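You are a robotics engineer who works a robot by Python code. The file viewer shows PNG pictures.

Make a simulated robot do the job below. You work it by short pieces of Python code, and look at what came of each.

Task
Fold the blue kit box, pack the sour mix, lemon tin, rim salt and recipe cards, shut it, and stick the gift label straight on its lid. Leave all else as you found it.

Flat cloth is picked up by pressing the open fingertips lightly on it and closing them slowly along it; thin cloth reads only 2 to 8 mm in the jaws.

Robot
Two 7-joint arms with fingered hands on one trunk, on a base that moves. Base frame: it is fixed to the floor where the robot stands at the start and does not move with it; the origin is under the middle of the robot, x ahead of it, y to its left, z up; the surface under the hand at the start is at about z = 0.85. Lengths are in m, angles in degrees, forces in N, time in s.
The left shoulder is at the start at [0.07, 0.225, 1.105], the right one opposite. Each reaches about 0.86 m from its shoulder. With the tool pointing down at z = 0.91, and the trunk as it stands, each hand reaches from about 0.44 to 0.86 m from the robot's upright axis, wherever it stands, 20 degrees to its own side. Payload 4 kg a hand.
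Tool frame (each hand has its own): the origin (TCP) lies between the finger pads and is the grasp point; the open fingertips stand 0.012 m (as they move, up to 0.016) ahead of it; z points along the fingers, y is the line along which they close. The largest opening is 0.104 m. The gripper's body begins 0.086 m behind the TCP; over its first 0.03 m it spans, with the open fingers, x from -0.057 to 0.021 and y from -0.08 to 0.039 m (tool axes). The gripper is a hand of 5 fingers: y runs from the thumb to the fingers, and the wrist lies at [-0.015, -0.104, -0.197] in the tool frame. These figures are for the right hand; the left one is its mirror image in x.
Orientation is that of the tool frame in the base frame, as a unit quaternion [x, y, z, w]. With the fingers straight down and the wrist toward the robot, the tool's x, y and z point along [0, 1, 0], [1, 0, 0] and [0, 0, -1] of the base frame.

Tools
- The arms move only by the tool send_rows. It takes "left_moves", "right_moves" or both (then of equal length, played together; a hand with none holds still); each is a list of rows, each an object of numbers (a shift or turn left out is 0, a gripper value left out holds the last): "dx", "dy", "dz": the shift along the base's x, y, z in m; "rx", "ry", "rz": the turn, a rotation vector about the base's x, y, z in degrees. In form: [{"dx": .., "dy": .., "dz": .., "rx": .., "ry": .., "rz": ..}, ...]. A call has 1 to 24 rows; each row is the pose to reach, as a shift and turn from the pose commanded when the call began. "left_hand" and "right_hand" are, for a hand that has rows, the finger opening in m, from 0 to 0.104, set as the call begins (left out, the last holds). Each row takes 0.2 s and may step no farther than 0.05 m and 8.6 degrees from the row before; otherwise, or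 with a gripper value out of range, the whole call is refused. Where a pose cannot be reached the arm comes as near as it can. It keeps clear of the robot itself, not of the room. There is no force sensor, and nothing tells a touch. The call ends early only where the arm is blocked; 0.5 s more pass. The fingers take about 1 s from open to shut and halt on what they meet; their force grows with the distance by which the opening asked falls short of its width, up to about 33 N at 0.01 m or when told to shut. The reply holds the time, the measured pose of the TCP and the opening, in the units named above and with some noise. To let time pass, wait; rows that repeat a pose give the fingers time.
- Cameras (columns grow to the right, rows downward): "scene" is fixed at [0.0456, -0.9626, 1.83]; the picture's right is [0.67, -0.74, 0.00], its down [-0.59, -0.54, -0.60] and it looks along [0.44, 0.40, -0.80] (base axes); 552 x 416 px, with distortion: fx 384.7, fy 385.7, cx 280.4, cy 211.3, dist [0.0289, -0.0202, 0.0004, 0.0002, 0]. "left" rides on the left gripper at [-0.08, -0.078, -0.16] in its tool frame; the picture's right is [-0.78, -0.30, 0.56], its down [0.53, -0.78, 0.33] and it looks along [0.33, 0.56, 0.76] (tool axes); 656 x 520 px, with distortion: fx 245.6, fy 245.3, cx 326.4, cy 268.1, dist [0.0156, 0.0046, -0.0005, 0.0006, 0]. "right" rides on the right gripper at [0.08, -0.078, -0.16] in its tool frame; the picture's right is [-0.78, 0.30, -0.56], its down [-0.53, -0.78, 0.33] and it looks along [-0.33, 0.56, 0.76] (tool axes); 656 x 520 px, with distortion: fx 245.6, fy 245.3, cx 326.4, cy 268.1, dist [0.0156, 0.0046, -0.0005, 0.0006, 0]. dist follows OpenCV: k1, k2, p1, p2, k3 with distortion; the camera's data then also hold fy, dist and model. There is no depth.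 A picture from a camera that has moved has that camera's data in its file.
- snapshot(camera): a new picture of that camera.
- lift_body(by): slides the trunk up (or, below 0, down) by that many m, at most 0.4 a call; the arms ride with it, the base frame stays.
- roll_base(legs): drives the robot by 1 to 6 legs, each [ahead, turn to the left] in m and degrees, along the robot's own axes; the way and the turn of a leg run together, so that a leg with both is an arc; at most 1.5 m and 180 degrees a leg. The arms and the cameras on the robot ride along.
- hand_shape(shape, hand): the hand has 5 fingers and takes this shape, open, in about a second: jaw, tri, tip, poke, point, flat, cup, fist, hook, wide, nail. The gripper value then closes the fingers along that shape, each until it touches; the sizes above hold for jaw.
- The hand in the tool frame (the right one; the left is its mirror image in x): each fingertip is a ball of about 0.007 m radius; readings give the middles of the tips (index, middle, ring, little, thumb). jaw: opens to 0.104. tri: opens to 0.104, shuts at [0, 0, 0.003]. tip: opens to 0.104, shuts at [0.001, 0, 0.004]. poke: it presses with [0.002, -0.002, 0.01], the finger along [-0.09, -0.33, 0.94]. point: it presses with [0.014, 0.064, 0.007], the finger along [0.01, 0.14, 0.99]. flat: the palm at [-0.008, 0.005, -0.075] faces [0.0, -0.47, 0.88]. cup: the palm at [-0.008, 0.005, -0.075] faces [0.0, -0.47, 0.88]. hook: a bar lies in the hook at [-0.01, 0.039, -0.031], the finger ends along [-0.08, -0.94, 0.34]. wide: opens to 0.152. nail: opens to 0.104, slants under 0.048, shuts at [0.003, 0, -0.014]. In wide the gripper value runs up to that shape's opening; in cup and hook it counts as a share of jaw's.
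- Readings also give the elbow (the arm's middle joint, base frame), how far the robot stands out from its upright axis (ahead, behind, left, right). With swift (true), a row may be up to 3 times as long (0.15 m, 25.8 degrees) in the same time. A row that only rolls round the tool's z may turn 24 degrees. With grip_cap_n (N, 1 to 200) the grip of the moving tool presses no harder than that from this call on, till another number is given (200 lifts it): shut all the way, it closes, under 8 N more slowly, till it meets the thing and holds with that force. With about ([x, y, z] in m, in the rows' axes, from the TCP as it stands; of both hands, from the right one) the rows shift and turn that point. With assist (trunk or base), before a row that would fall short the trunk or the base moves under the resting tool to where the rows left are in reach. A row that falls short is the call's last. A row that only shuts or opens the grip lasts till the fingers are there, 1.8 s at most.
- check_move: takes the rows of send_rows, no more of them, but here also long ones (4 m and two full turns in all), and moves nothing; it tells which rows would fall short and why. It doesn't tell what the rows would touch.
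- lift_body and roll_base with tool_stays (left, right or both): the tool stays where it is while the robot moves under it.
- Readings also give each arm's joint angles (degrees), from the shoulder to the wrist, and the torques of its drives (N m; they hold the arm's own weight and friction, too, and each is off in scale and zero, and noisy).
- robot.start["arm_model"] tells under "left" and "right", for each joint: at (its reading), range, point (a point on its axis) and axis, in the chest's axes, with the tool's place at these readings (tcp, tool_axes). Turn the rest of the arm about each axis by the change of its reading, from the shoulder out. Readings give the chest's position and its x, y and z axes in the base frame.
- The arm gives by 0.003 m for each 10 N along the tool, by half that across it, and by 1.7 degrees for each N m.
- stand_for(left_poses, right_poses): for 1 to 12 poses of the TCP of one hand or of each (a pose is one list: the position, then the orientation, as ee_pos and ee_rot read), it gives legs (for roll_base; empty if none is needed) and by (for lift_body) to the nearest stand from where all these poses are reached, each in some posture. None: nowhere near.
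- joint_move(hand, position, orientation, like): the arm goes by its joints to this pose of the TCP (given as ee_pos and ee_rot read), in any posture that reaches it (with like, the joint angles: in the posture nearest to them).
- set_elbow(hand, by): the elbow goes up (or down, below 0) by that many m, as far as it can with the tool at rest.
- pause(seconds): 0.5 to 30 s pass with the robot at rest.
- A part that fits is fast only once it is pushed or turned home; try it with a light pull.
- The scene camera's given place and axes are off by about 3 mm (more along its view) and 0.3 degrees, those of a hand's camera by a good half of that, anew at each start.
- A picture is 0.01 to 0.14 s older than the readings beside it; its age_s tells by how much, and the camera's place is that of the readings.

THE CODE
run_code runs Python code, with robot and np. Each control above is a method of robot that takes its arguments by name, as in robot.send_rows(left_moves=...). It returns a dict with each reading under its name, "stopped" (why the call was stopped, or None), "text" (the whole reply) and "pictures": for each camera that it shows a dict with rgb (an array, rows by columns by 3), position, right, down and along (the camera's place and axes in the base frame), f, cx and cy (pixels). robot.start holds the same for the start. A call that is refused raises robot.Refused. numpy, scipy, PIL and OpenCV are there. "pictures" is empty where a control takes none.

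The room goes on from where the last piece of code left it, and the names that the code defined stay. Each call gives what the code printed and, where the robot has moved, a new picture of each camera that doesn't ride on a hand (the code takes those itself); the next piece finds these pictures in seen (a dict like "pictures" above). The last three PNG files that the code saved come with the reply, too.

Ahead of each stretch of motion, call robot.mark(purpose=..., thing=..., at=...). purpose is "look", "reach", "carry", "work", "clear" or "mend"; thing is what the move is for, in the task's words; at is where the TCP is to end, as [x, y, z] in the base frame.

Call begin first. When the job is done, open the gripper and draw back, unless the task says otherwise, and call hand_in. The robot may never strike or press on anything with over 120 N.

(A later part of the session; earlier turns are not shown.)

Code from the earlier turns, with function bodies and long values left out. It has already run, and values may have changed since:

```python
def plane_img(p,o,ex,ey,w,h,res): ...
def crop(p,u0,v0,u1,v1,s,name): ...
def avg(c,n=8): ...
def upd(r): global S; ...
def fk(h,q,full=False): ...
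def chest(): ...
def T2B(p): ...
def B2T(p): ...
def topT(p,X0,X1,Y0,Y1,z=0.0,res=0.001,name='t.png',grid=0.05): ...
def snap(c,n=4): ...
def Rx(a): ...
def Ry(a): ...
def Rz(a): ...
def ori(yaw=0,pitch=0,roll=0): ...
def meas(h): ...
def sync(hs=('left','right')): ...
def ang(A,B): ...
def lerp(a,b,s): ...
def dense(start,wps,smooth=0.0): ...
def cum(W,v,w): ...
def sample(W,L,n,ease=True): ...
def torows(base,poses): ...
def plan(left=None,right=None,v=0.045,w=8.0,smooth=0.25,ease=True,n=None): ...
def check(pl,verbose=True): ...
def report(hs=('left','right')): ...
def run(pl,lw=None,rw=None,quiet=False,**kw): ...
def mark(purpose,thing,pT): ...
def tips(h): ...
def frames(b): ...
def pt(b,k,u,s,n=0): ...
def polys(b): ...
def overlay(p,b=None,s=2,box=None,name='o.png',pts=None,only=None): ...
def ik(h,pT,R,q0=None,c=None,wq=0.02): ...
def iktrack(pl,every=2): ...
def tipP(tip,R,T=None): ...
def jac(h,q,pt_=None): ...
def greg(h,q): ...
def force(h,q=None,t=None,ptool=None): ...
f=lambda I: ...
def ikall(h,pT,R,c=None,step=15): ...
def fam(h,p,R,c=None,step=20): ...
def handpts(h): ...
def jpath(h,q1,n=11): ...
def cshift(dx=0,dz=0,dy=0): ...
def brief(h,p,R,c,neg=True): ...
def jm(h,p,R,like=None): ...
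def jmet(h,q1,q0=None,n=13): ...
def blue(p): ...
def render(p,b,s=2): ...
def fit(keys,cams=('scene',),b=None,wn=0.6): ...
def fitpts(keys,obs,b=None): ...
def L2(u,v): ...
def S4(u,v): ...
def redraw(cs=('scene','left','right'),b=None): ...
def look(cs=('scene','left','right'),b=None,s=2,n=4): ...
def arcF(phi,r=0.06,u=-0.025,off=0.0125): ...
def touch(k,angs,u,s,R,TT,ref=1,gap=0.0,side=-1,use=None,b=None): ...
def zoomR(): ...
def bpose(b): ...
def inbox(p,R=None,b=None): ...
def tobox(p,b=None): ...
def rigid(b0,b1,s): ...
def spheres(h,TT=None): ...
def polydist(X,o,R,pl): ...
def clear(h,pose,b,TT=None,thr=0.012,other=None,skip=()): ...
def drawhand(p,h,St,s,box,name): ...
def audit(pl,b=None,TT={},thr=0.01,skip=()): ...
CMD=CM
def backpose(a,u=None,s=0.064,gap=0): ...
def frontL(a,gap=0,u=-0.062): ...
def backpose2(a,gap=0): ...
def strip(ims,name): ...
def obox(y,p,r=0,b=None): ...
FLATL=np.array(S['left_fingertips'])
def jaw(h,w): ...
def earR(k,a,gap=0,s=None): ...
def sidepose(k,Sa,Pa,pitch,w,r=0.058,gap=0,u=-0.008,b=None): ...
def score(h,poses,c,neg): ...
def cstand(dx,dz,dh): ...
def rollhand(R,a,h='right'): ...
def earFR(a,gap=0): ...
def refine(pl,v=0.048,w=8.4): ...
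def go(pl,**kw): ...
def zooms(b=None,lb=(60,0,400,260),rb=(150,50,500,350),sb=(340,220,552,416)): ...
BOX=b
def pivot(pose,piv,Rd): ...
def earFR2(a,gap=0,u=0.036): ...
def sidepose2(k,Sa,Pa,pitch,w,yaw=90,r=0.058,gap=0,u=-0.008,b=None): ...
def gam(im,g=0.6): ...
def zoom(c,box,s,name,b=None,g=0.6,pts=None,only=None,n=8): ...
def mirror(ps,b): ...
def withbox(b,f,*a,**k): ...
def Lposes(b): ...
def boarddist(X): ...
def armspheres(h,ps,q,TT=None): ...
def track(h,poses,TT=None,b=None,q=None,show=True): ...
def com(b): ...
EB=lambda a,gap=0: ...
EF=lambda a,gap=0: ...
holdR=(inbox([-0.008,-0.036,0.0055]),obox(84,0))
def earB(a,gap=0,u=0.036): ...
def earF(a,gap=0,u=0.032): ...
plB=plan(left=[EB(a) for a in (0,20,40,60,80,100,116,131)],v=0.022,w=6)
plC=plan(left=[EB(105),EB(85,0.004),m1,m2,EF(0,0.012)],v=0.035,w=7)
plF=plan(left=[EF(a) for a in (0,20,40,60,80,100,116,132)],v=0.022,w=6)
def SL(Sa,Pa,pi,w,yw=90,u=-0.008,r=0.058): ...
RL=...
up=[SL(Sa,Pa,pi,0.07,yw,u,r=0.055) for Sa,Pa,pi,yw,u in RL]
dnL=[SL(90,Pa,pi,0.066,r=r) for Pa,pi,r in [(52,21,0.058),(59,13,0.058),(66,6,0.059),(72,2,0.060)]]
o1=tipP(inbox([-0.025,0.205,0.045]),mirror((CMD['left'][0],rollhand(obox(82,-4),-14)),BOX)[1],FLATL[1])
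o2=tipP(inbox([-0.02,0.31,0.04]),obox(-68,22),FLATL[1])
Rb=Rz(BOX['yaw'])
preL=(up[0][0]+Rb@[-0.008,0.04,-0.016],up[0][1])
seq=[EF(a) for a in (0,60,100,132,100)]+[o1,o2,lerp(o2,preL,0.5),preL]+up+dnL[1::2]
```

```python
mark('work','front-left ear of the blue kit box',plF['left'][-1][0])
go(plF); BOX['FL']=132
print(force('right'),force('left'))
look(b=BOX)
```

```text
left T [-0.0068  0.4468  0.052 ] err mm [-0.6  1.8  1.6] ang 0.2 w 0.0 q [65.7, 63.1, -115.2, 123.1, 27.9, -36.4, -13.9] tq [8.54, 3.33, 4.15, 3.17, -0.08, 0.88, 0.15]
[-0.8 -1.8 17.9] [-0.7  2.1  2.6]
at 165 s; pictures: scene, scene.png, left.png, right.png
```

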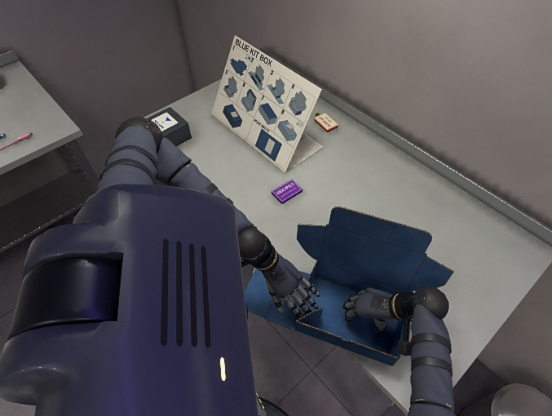

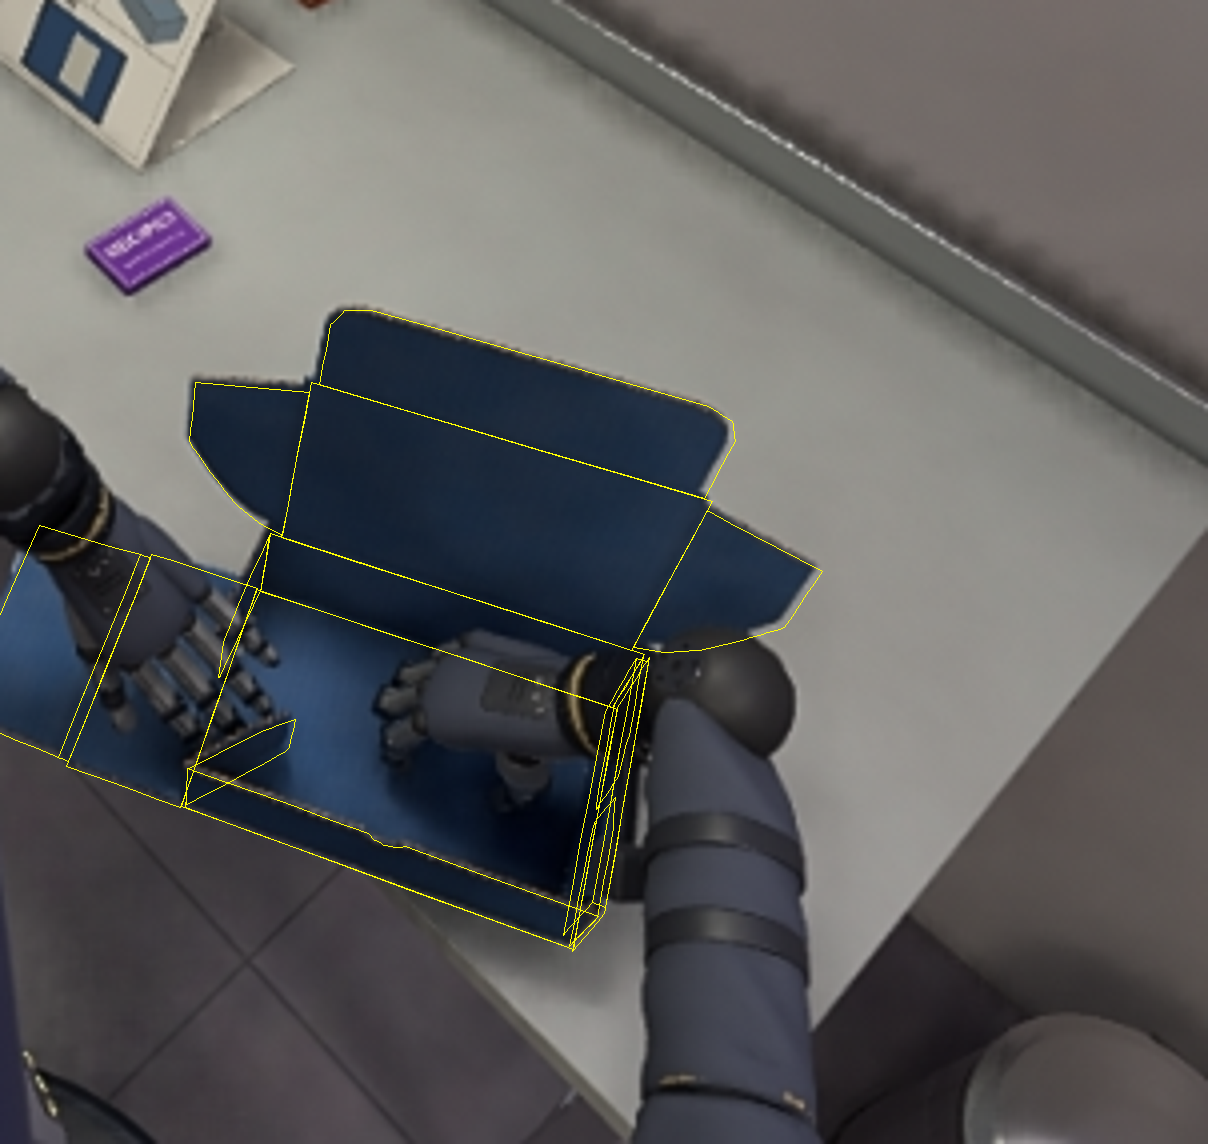

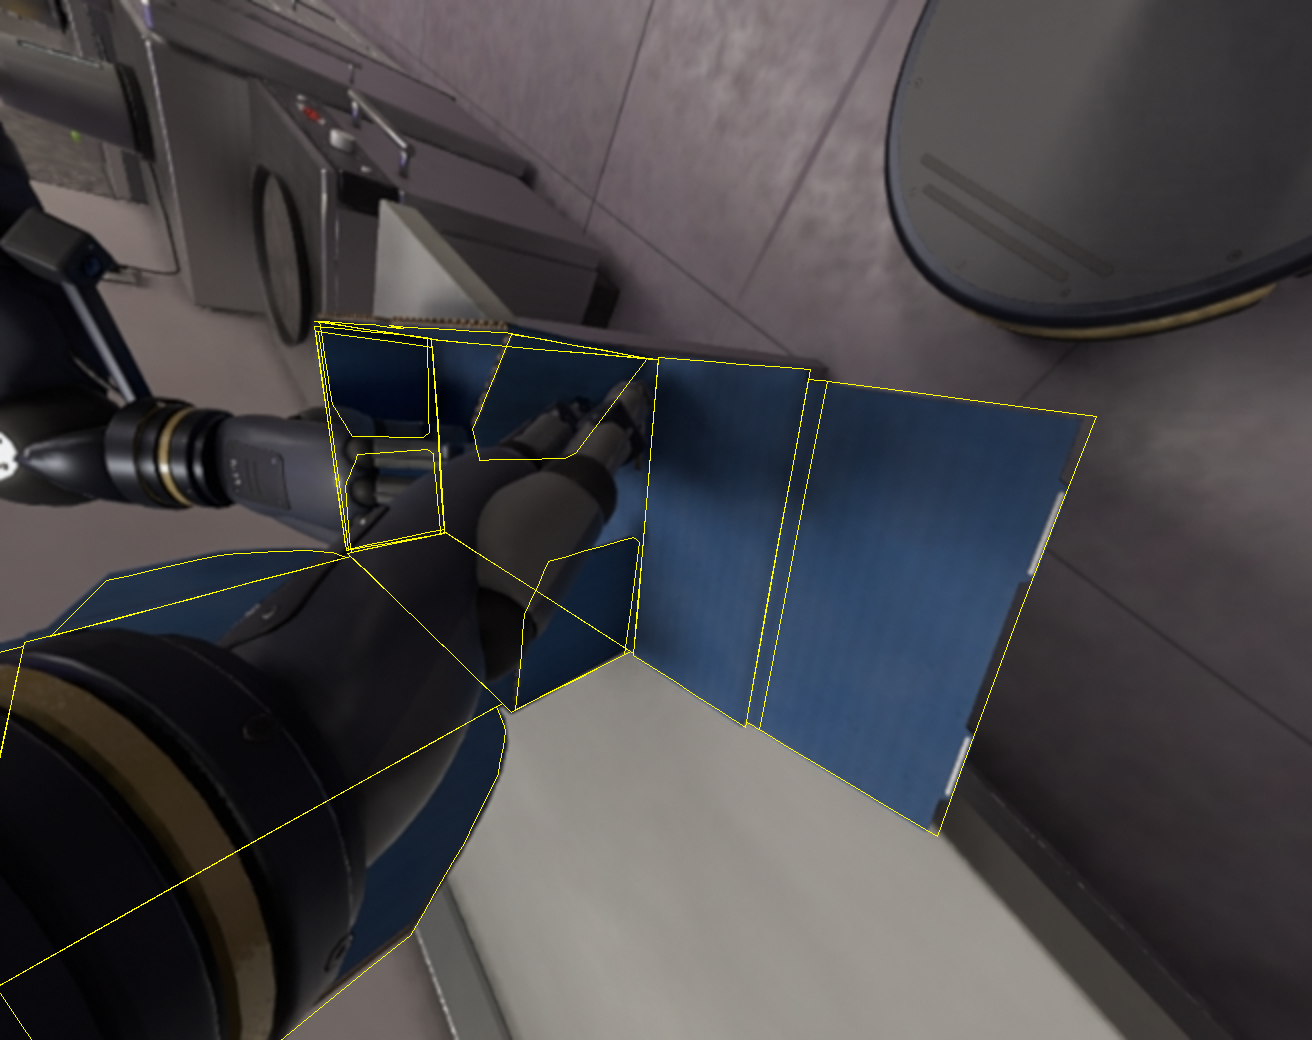

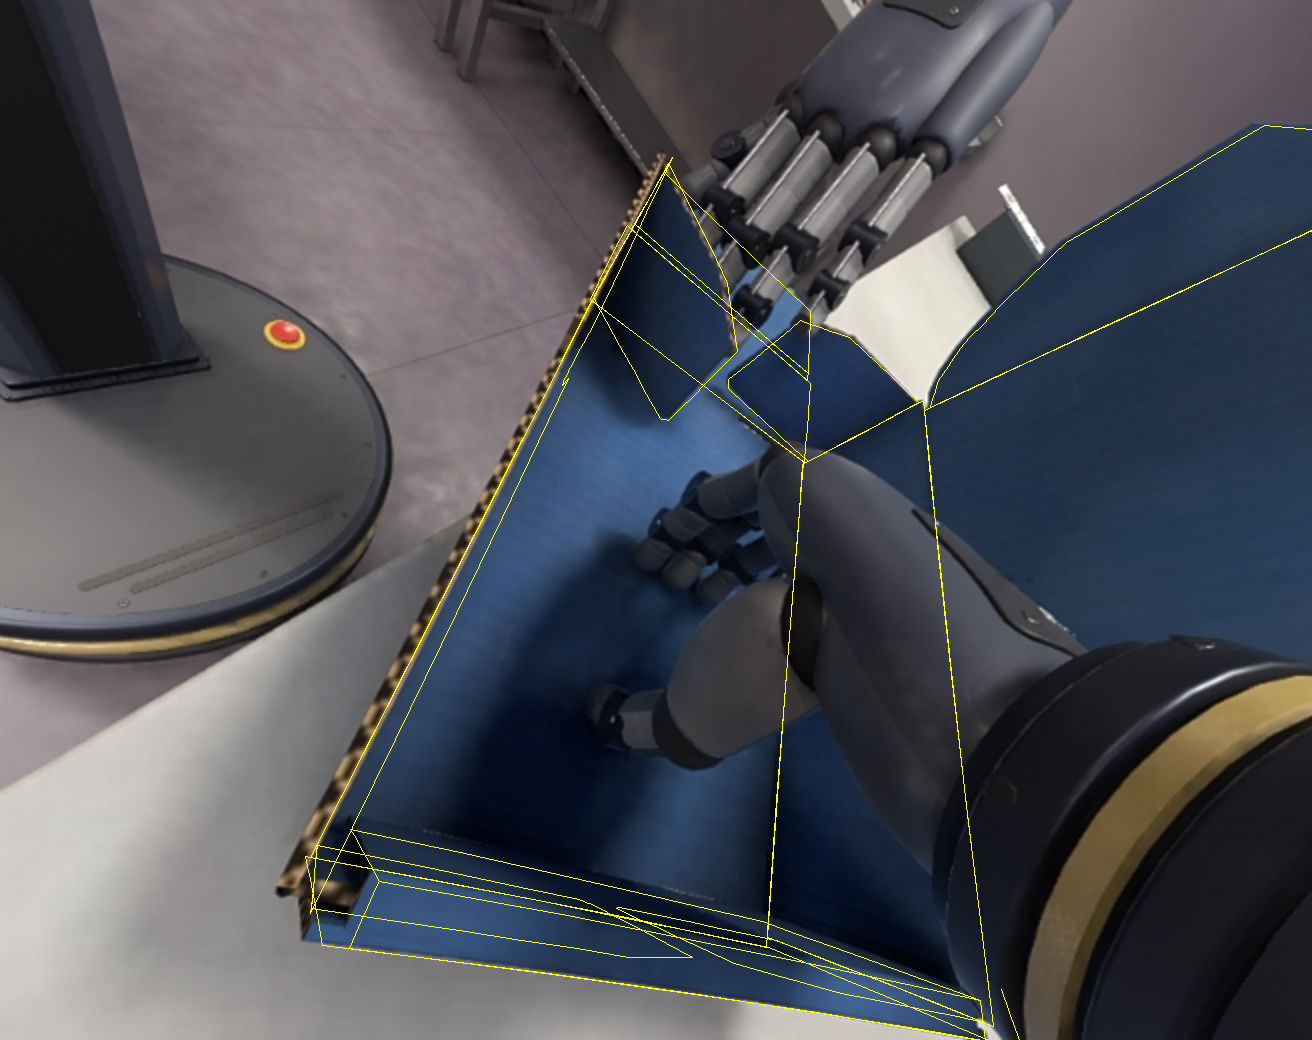

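```python
BOX.update(F=85.5)
plO=plan(left=[EF(100),EF(84,0.004),o1,o2],v=0.04,w=7)
audit({'left':plO['left'][3:]},dict(BOX,FL=86))
print(np.round([tobox(t) for t in o2[0]+jaw('left',0.104)@o2[1].T],3), np.round(o2[0]+jaw('left',0.104)@o2[1].T,3))
mark('clear','front-left ear of the blue kit box',o2[0])
go(plO); BOX['FL']=87
mark('reach','left side wall of the blue kit box',preL[0])
upd(robot.hand_shape(shape='jaw',hand='left')); report()
look(b=BOX)
```

```text
left 0 {'FL': ('ring', 8)}
[[-0.049  0.336  0.002]
 [-0.033  0.342  0.002]
 [-0.019  0.349  0.006]
 [-0.006  0.36   0.024]
 [-0.085  0.441 -0.042]] [[-0.133  0.547  0.002]
 [-0.122  0.56   0.002]
 [-0.113  0.572  0.006]
 [-0.107  0.589  0.024]
 [-0.214  0.623 -0.042]]
left T [-0.1729  0.5894 -0.0149] err mm [-0.3  1.5  1.7] ang 0.3 w 0.0 q [11.4, 80.2, -103.3, 99.5, -111.2, -51.9, 158.3] tq [0.78, 13.66, -0.43, 0.64, -0.18, -0.9, 0.0]
left T [-0.1728  0.5897 -0.0148] err mm [-0.2  1.8  1.8] ang 0.4 w 0.0975 q [11.4, 80.2, -103.3, 99.5, -111.3, -51.9, 158.3] tq [1.3, 14.13, -0.45, 1.45, -0.18, -0.79, -0.08]
right T [0.0729 0.2373 0.015 ] err mm [-2.2  2.5  9.5] ang 0.5 w 0.0509 q [39.4, 7.0, -52.0, 61.2, -108.9, 78.5, 96.5] tq [7.31, 0.49, 0.46, 0.9, -0.97, -0.12, -0.29]
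at 170 s; pictures: scene, scene.png, left.png, right.png
```

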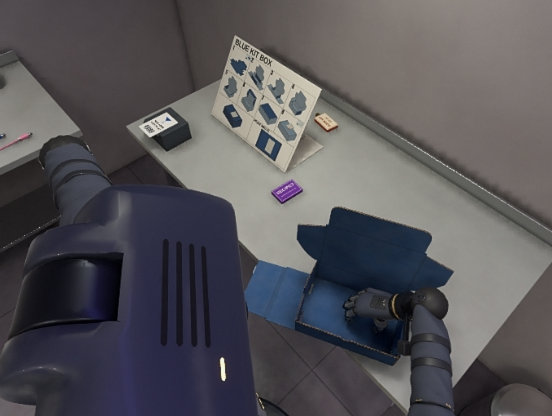

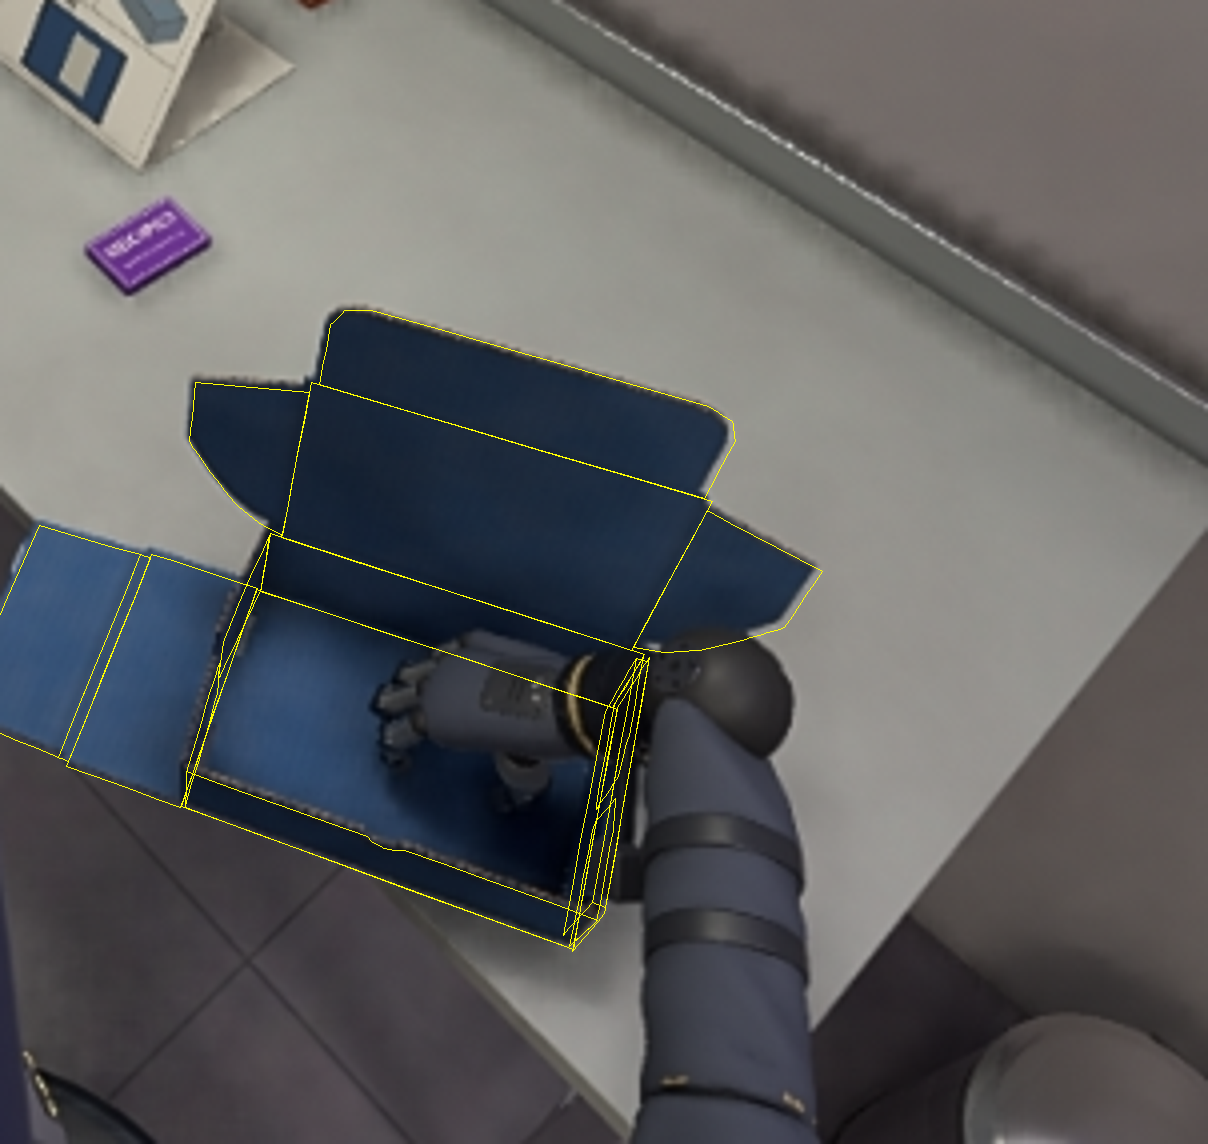

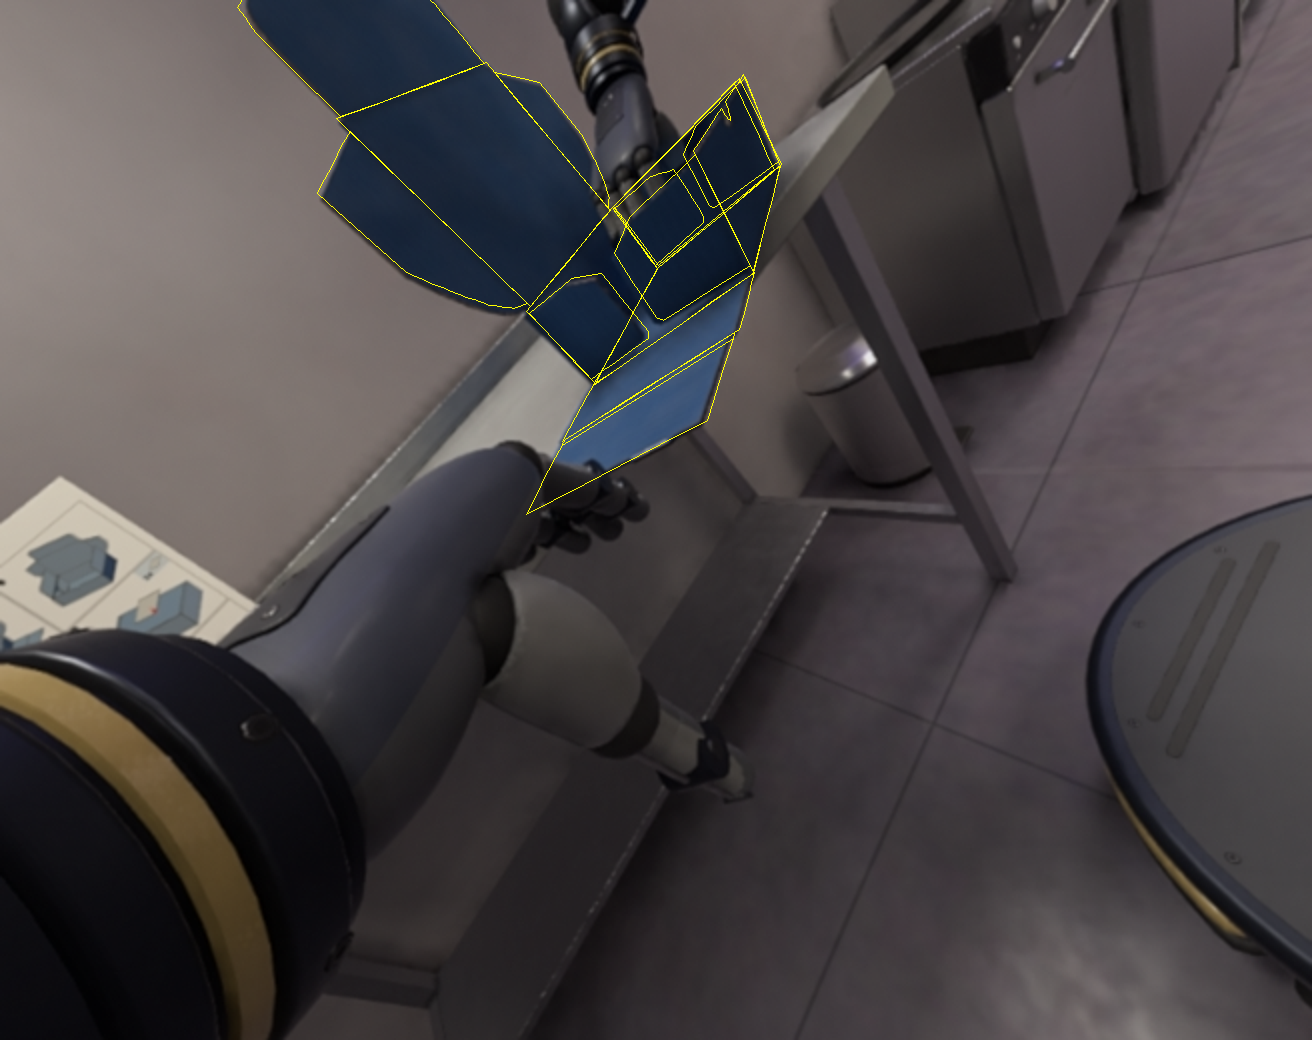

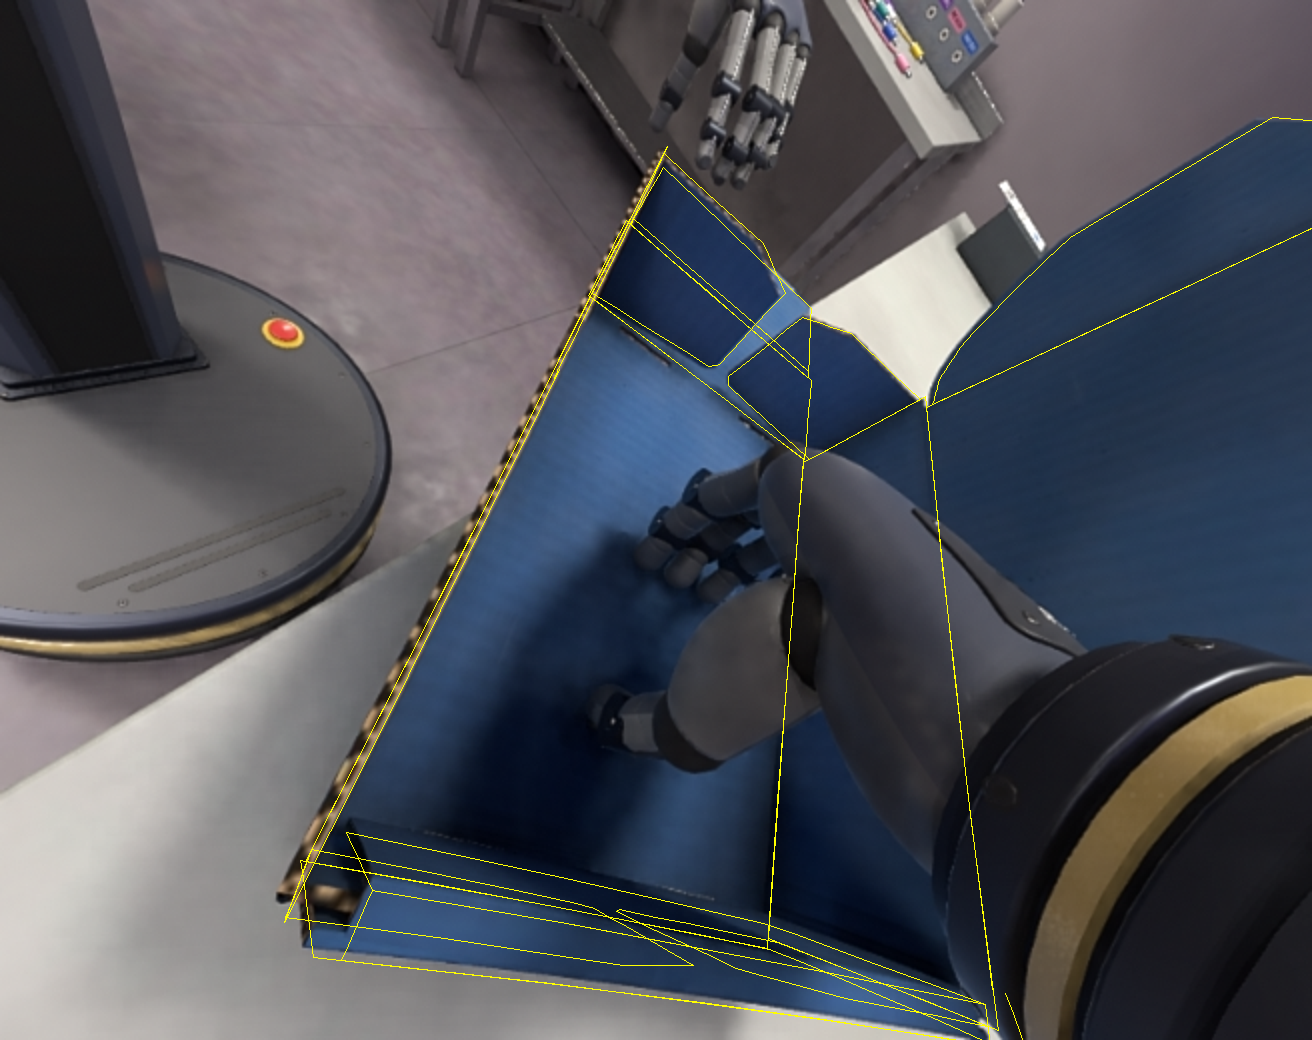

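```python
plU=plan(left=[preL,(up[0][0]+[0,0,-0.012],up[0][1])],v=0.04,w=8)
seq=plU['left'][1::2]+up+dnL
print(len(seq)); track('left',seq,jaw('left',0.07),BOX); print(check({'left':seq},False)['text'][:300])
```

```text
16
left 0 [   9   71 -103   88 -115  -65  162] e 0.0 0.0 wrist [-0.3   0.71  0.08] board 0.424 arm-box IL 0.231
left 1 [   7   58 -101   70 -118  -83  169] e 0.0 0.0 wrist [-0.29  0.7   0.  ] board 0.416 arm-box IL 0.212
left 2 [  12   45 -108   55 -112  -96  172] e 0.0 0.0 wrist [-0.27  0.67 -0.05] board 0.408 arm-box IL 0.172
left 3 [  14   48 -108   61 -112  -93  169] e 0.0 0.0 wrist [-0.26  0.66 -0.04] board 0.406 arm-box IL 0.161
left 4 [  17   56 -109   75 -114  -88  165] e 0.0 0.0 wrist [-0.25  0.66  0.01] board 0.407 arm-box IL 0.158
left 5 [  22   65 -110   87 -117  -79  163] e 0.0 0.0 wrist [-0.24  0.67  0.06] board 0.410 arm-box IL 0.158
left 6 [  29   72 -110   98 -123  -68  166] e 0.0 0.0 wrist [-0.21  0.66  0.11] board 0.416 arm-box IL 0.161
left 7 [  42   76 -115  105 -127  -55  172] e 0.0 0.0 wrist [-0.16  0.65  0.15] board 0.424 arm-box IL 0.163
left 8 [  67   72 -134  110 -123  -46  172] e 0.0 0.0 wrist [-0.12  0.62  0.18] board 0.416 arm-box IL 0.159
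left 9 [  69   67 -130  112 -115  -35  169] e 0.0 0.0 wrist [-0.09  0.58  0.2 ] board 0.412 arm-box LL 0.127
left 10 [  67   63 -127  111 -107  -29  162] e 0.0 0.0 wrist [-0.07  0.55  0.2 ] board 0.411 arm-box LL 0.101
left 11 [  66   60 -125  110  -99  -24  156] e 0.0 0.0 wrist [-0.06  0.53  0.2 ] board 0.412 arm-box LL 0.088
left 12 [  76   56 -134  112  -72  -19  136] e 0.0 0.0 wrist [-0.05  0.51  0.22] board 0.423 arm-box LL 0.071
left 13 [  87   47 -146  114  -53  -22  127] e 0.0 0.0 wrist [-0.04  0.5   0.23] board 0.431 arm-box LL 0.061
left 14 [  89   44 -147  114  -32  -19  110] e 0.0 0.0 wrist [-0.04  0.48  0.24] board 0.437 arm-box LL 0.054
left 15 [  89   42 -147  113  -20  -18  100] e 0.0 0.0 wrist [-0.03  0.48  0.24] board 0.438 arm-box LL 0.051
every row is in reach
left fingertips at the last pose, as now bent (base frame): [[0.419, -0.789, 0.893], [0.435, -0.783, 0.892], [0.45, -0.778, 0.896], [0.464, -0.768, 0.915], [0.376, -0.68, 0.889]]
at 170 s; pictures: scene
```

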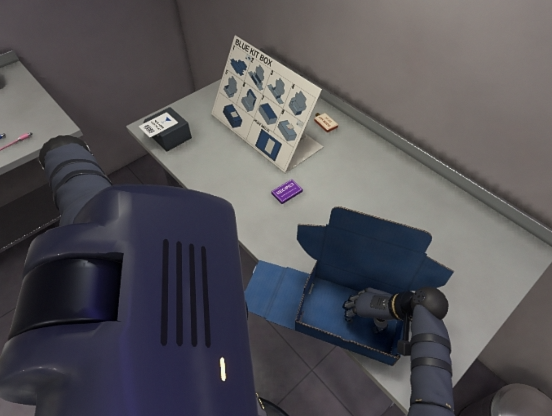

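```python
RL=[(0,0,60,52,-0.02),(12,2,58,53,-0.02),(26,4,55,55,-0.018),(42,6,51,58,-0.014),(58,8,46,61,-0.008),(76,10,41,65,-0.004),(88,20,35,69,-0.002),(90,34,29,73,-0.002),(90,45,22,77,-0.003)]
up=[SL(Sa,Pa,pi,0.07,yw,u,r=0.055) for Sa,Pa,pi,yw,u in RL]
for (Sa,Pa,*_),ps in zip(RL,up): print(Sa,Pa,np.round(tobox(ps[0]),3),clear('left',ps,dict(BOX,FL=88,SL=Sa,PL=Pa,IL=Pa),jaw('left',0.07),0.012,(holdR,None)))
dnL=[SL(90,Pa,pi,0.07,yw,u,r=r) for Pa,pi,r,yw,u in [(52,15,0.057,81,-0.005),(59,9,0.058,85,-0.007),(66,4,0.059,88,-0.008),(72,1,0.060,90,-0.008)]]
for ps,Pa in zip(dnL,(52,59,66,72)): print(Pa,np.round(tobox(ps[0]),3),clear('left',ps,dict(BOX,FL=88,SL=90,PL=Pa,IL=Pa),jaw('left',0.07),0.012,(holdR,None)))
preL=(up[0][0]+Rb@[-0.012,0.04,-0.016],up[0][1])
plU=plan(left=[preL,(up[0][0]+[0,0,-0.012],up[0][1])],v=0.04,w=8)
audit(plU,BOX,{'left':jaw('left',0.085)})
seq=plU['left'][1::2]+up+dnL
track('left',seq,jaw('left',0.07),BOX); print(check({'left':seq},False)['text'][:100])
```

```text
0 0 [-0.033  0.279 -0.044] {'IL': ('link', -9)}
12 2 [-0.033  0.28  -0.009] {'IL': ('link', -10)}
26 4 [-0.032  0.272  0.027] {'IL': ('link', -10)}
42 6 [-0.028  0.253  0.065] {'IL': ('link', -5)}
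58 8 [-0.022  0.224  0.097] {'IL': ('link', -1)}
76 10 [-0.018  0.181  0.117] {'IL': ('idx', 0)}
88 20 [-0.015  0.133  0.118] {'IL': ('idx', 0)}
90 34 [-0.013  0.108  0.1  ] {'FL': ('thumb', 10), 'SL': ('thumb', 9), 'PL': ('thumb', 10), 'IL': ('idx', 0)}
90 45 [-0.012  0.102  0.082] {'FL': ('thumb', 7), 'SL': ('thumb', 7), 'PL': ('link', 8), 'IL': ('mid', 0)}
52 [-0.011  0.102  0.073] {'FL': ('link', 9), 'SL': ('link', 8), 'PL': ('link', 10), 'IL': ('mid', 0)}
59 [-0.011  0.105  0.062] {'SL': ('link', 12), 'IL': ('mid', 0)}
66 [-0.009  0.111  0.052] {'IL': ('mid', 0), 'hand': ('link', 'link', 29)}
72 [-0.008  0.118  0.043] {'IL': ('mid', 0)}
left 5 {'IL': ('link', 2)}
left 6 {'IL': ('link', -10)}
left 7 {'IL': ('link', -10)}
left 0 [   8   72 -102   92 -110  -64  158] e 0.0 0.0 wrist [-0.31  0.7   0.09] board 0.427 arm-box IL 0.230
left 1 [   4   61  -99   79 -109  -79  160] e 0.0 0.0 wrist [-0.32  0.68  0.03] board 0.423 arm-box IL 0.209
left 2 [   1   48  -95   63 -108  -92  164] e 0.0 0.0 wrist [-0.31  0.64 -0.04] board 0.420 arm-box IL 0.184
left 3 [   3   44  -94   63 -108  -91  163] e 0.0 0.0 wrist [-0.29  0.61 -0.05] board 0.413 arm-box IL 0.149
left 4 [   4   47  -94   67 -108  -90  161] e 0.0 0.0 wrist [-0.29  0.61 -0.04] board 0.413 arm-box IL 0.147
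left 5 [   5   55  -95   80 -108  -86  156] e 0.0 0.0 wrist [-0.29  0.61  0.01] board 0.413 arm-box IL 0.144
left 6 [   7   62  -95   93 -108  -80  152] e 0.0 0.0 wrist [-0.28  0.61  0.05] board 0.416 arm-box IL 0.144
left 7 [  10   70  -95  106 -106  -70  148] e 0.0 0.0 wrist [-0.26  0.61  0.11] board 0.422 arm-box IL 0.148
left 8 [  15   75  -93  116 -100  -58  143] e 0.0 0.0 wrist [-0.23  0.59  0.16] board 0.430 arm-box IL 0.155
left 9 [ 20  76 -90 123 -90 -44 135] e 0.0 0.0 wrist [-0.19  0.56  0.2 ] board 0.446 arm-box IL 0.164
left 10 [ 29  71 -89 125 -69 -33 119] e 0.0 0.0 wrist [-0.15  0.53  0.22] board 0.463 arm-box LL 0.167
left 11 [ 38  66 -94 122 -52 -27 106] e 0.0 0.0 wrist [-0.12  0.51  0.22] board 0.468 arm-box LL 0.132
left 12 [  50   63 -104  120  -35  -24   94] e 0.0 0.0 wrist [-0.09  0.5   0.23] board 0.464 arm-box LL 0.108
left 13 [  64   60 -117  119  -20  -22   84] e 0.0 0.0 wrist [-0.07  0.49  0.24] board 0.457 arm-box LL 0.087
left 14 [  75   55 -128  117   -9  -20   80] e 0.0 0.0 wrist [-0.05  0.48  0.24] board 0.449 arm-box LL 0.070
left 15 [  82   50 -135  115   -3  -19   78] e 0.0 0.0 wrist [-0.04  0.48  0.24] board 0.443 arm-box LL 0.058
left 16 [  85   47 -140  113    0  -17   77] e 0.0 0.0 wrist [-0.03  0.48  0.24] board 0.438 arm-box LL 0.051
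every row is in reach
left fingertips at the last pose, as now bent (base frame): [[0.418, -0.787, 0
at 170 s; pictures: scene
```

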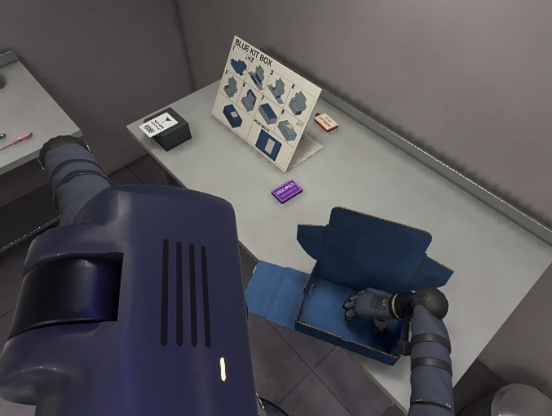

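```python
mark('reach','left side wall of the blue kit box',up[0][0])
go(plU,lw=0.07,quiet=True)
pl=plan(left=up[1:],v=0.025,w=5)
mark('work','left side wall of the blue kit box',up[-1][0])
go(pl); BOX.update(SL=90,PL=45,IL=45,FL=90,BL=90)
print(force('left'),force('right'))
look(b=BOX)
```

```text
left T [0.0063 0.3578 0.0858] err mm [-1.2  0.6  3.3] ang 0.5 w 0.0701 q [44.1, 64.6, -96.9, 120.8, -33.0, -21.9, 89.2] tq [7.27, 5.9, 2.96, 3.6, -0.2, 0.18, 0.01]
[ 0.9 -0.4  2.2] [-0.8 -1.  16.7]
at 175 s; pictures: scene, scene.png, left.png, right.png
```

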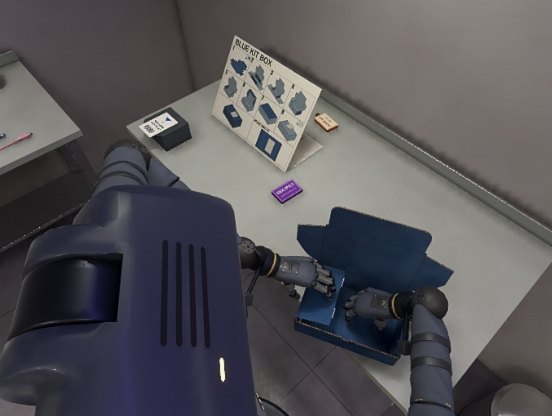

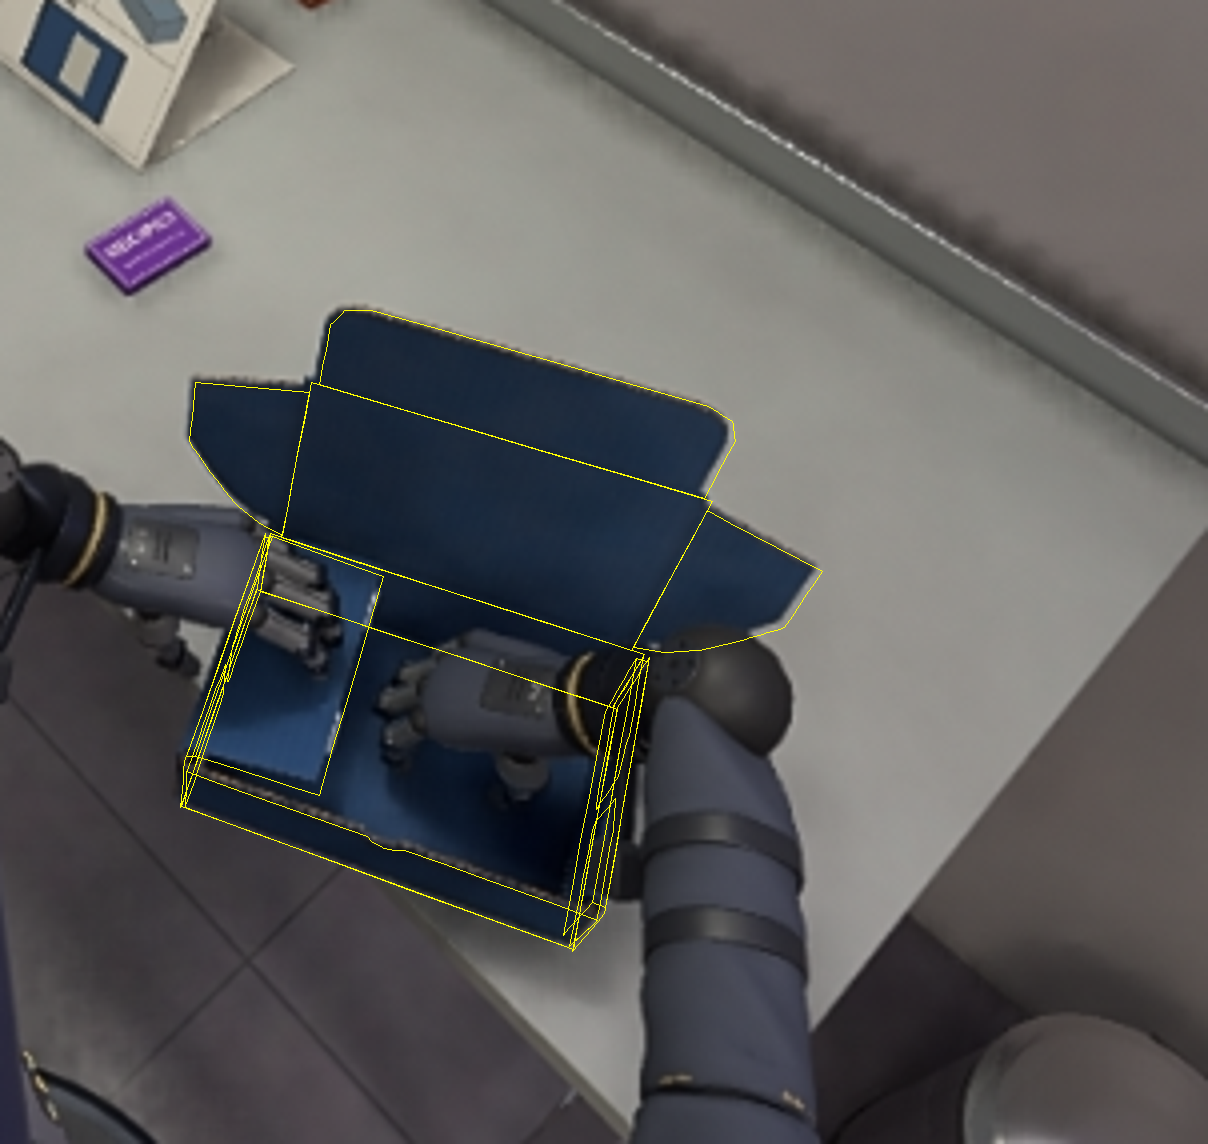

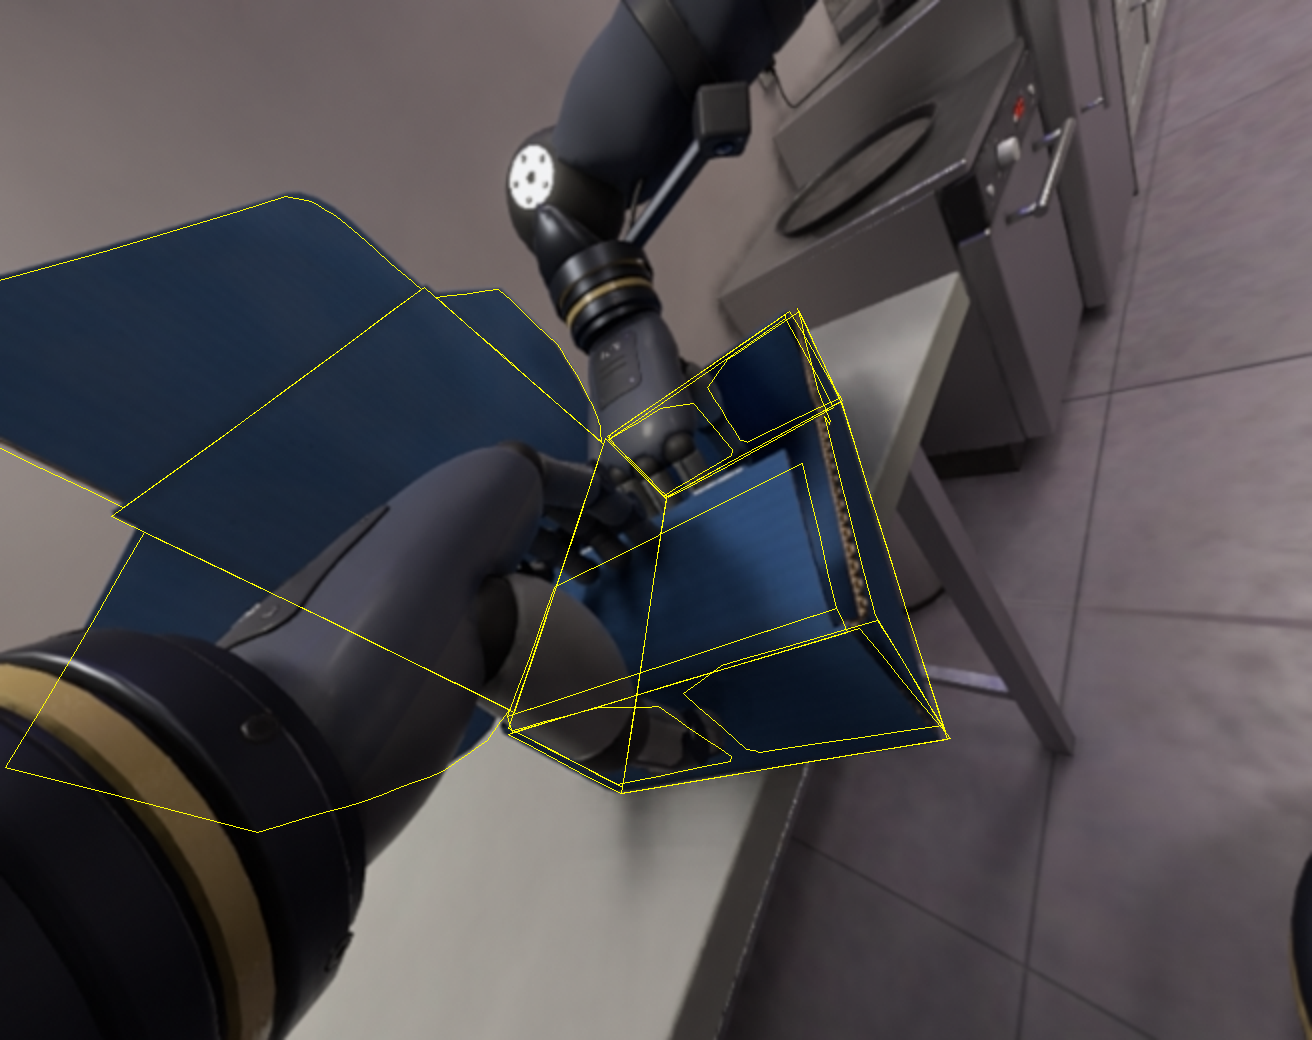

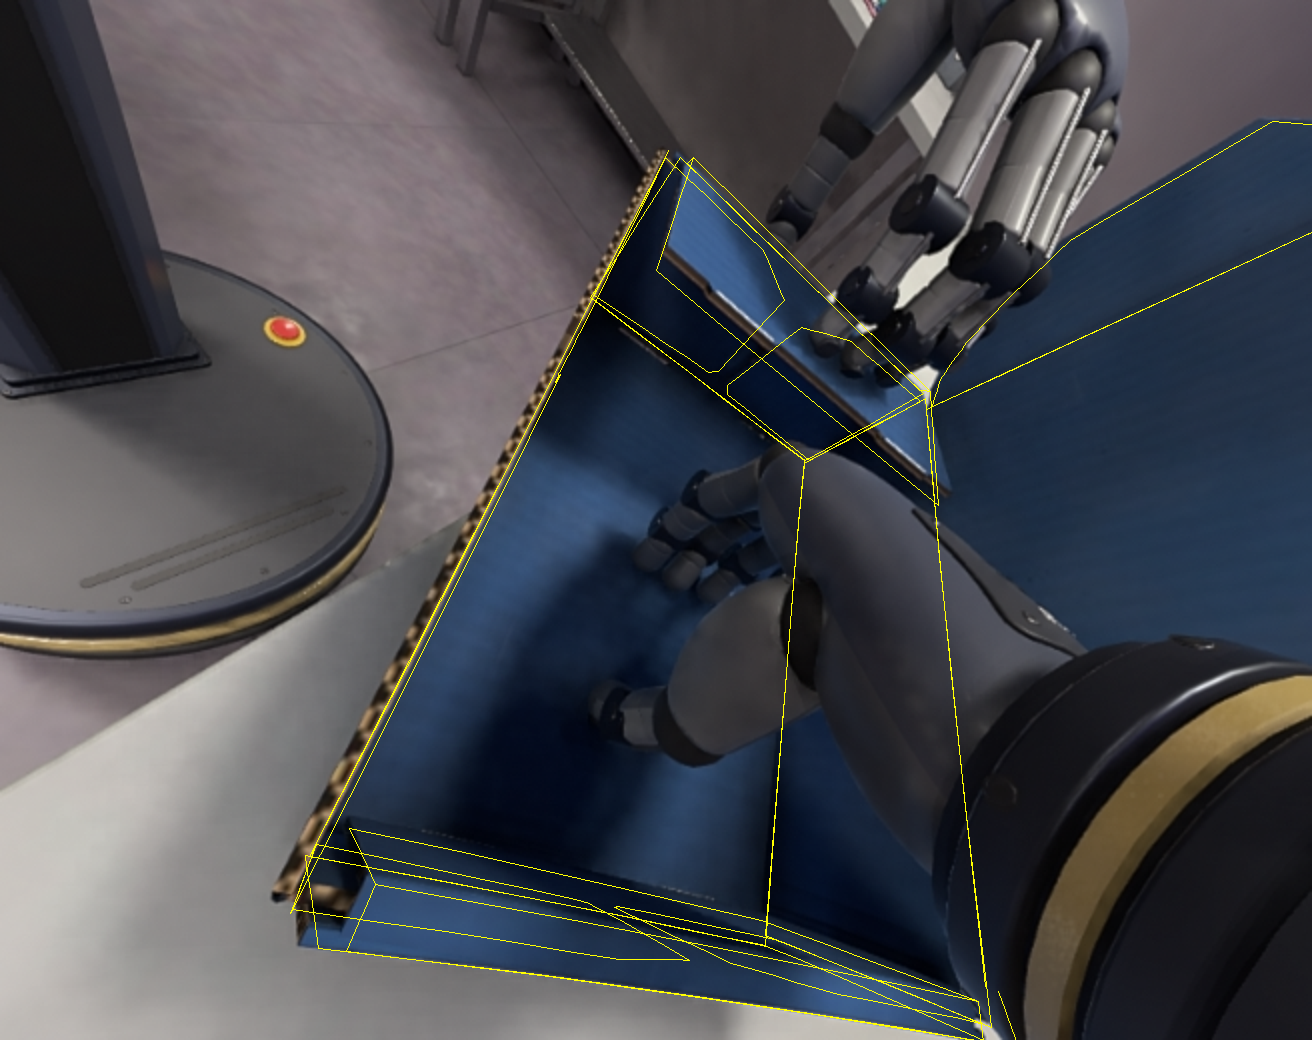

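```python
ex=[(78,-4,0.059),(84,-9,0.058),(90,-13,0.058)]
dn2=[SL(90,Pa,pi,0.07,90,-0.008,r=r) for Pa,pi,r in ex]
for ps,(Pa,_,_) in zip(dn2,ex): print(Pa,np.round(tobox(ps[0]),3),clear('left',ps,dict(BOX,SL=90,PL=Pa,IL=Pa),jaw('left',0.07),0.012,(holdR,None)),np.round(tobox(ps[0]+ps[1]@jaw('left',0.07)[1]),3))
home=(dn2[-1][0]+Rb@[0,0.007,-0.002],dn2[-1][1])
seq=dnL+dn2+[home]; track('left',seq,jaw('left',0.07),BOX); print(check({'left':seq},False)['text'][:100])
```

```text
78 [-0.008  0.128  0.039] {'IL': ('mid', 0)} [0.003 0.086 0.032]
84 [-0.008  0.139  0.037] {'PL': ('link', 11), 'IL': ('mid', 0)} [0.003 0.098 0.026]
90 [-0.008  0.15   0.036] {'FL': ('idx', 5), 'BL': ('mid', 5), 'SL': ('mid', 8), 'PL': ('link', 2), 'IL': ('mid', 0)} [0.003 0.11  0.022]
left 0 [  60   60 -112  119  -16  -22   78] e 0.0 0.0 wrist [-0.07  0.49  0.24] board 0.457 arm-box LL 0.087
left 1 [  72   56 -123  117   -5  -20   73] e 0.0 0.0 wrist [-0.05  0.48  0.24] board 0.449 arm-box LL 0.070
left 2 [  79   51 -132  115    2  -19   70] e 0.0 0.0 wrist [-0.04  0.48  0.24] board 0.443 arm-box LL 0.058
left 3 [  82   48 -136  113    5  -18   69] e 0.0 0.0 wrist [-0.03  0.48  0.24] board 0.438 arm-box LL 0.051
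left 4 [  87   44 -142  114   11  -19   69] e 0.0 0.0 wrist [-0.03  0.47  0.24] board 0.441 arm-box LL 0.049
left 5 [  91   40 -147  114   18  -20   68] e 0.0 0.0 wrist [-0.03  0.46  0.25] board 0.445 arm-box LL 0.049
left 6 [  92   39 -147  114   28  -22   59] e 0.0 0.0 wrist [-0.02  0.46  0.25] board 0.447 arm-box LL 0.049
left 7 [  91   40 -147  114   28  -22   58] e 0.0 0.0 wrist [-0.03  0.46  0.25] board 0.444 arm-box LL 0.050
every row is in reach
left fingertips at the last pose, as now bent (base frame): [[0.397, -0.735, 0
at 175 s; pictures: scene
```

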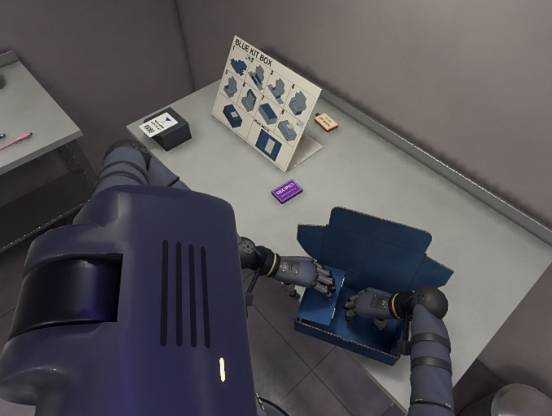

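```python
pl=plan(left=dnL+dn2+[home],v=0.014,w=5)
print(len(pl['left']))
mark('work','tabs of the left inner wall',home[0])
go(pl); BOX.update(PL=90,IL=90)
print(force('left'),force('right'),np.round([tobox(t) for t in tips('left')],4))
look(b=BOX)
zoom('right',(280,60,480,260),5,'a.png',g=0.5)
```

```text
10
left T [-0.0118  0.4027  0.0396] err mm [ 2.3 -4.4  5.4] ang 1.3 w 0.0731 q [90.5, 43.5, -143.8, 115.2, 30.8, -23.3, 51.9] tq [7.45, 3.35, -2.94, -0.1, 0.67, -1.51, -0.04]
[  4.2 -10.5   8.5] [-1.2  0.3 15.8] [[-0.0142  0.1087  0.0261]
 [ 0.0023  0.1088  0.027 ]
 [ 0.02    0.1078  0.0308]
 [ 0.0333  0.1059  0.0431]
 [-0.0078  0.1941  0.0455]]
at 178 s; pictures: scene, left.png, right.png, a.png
```

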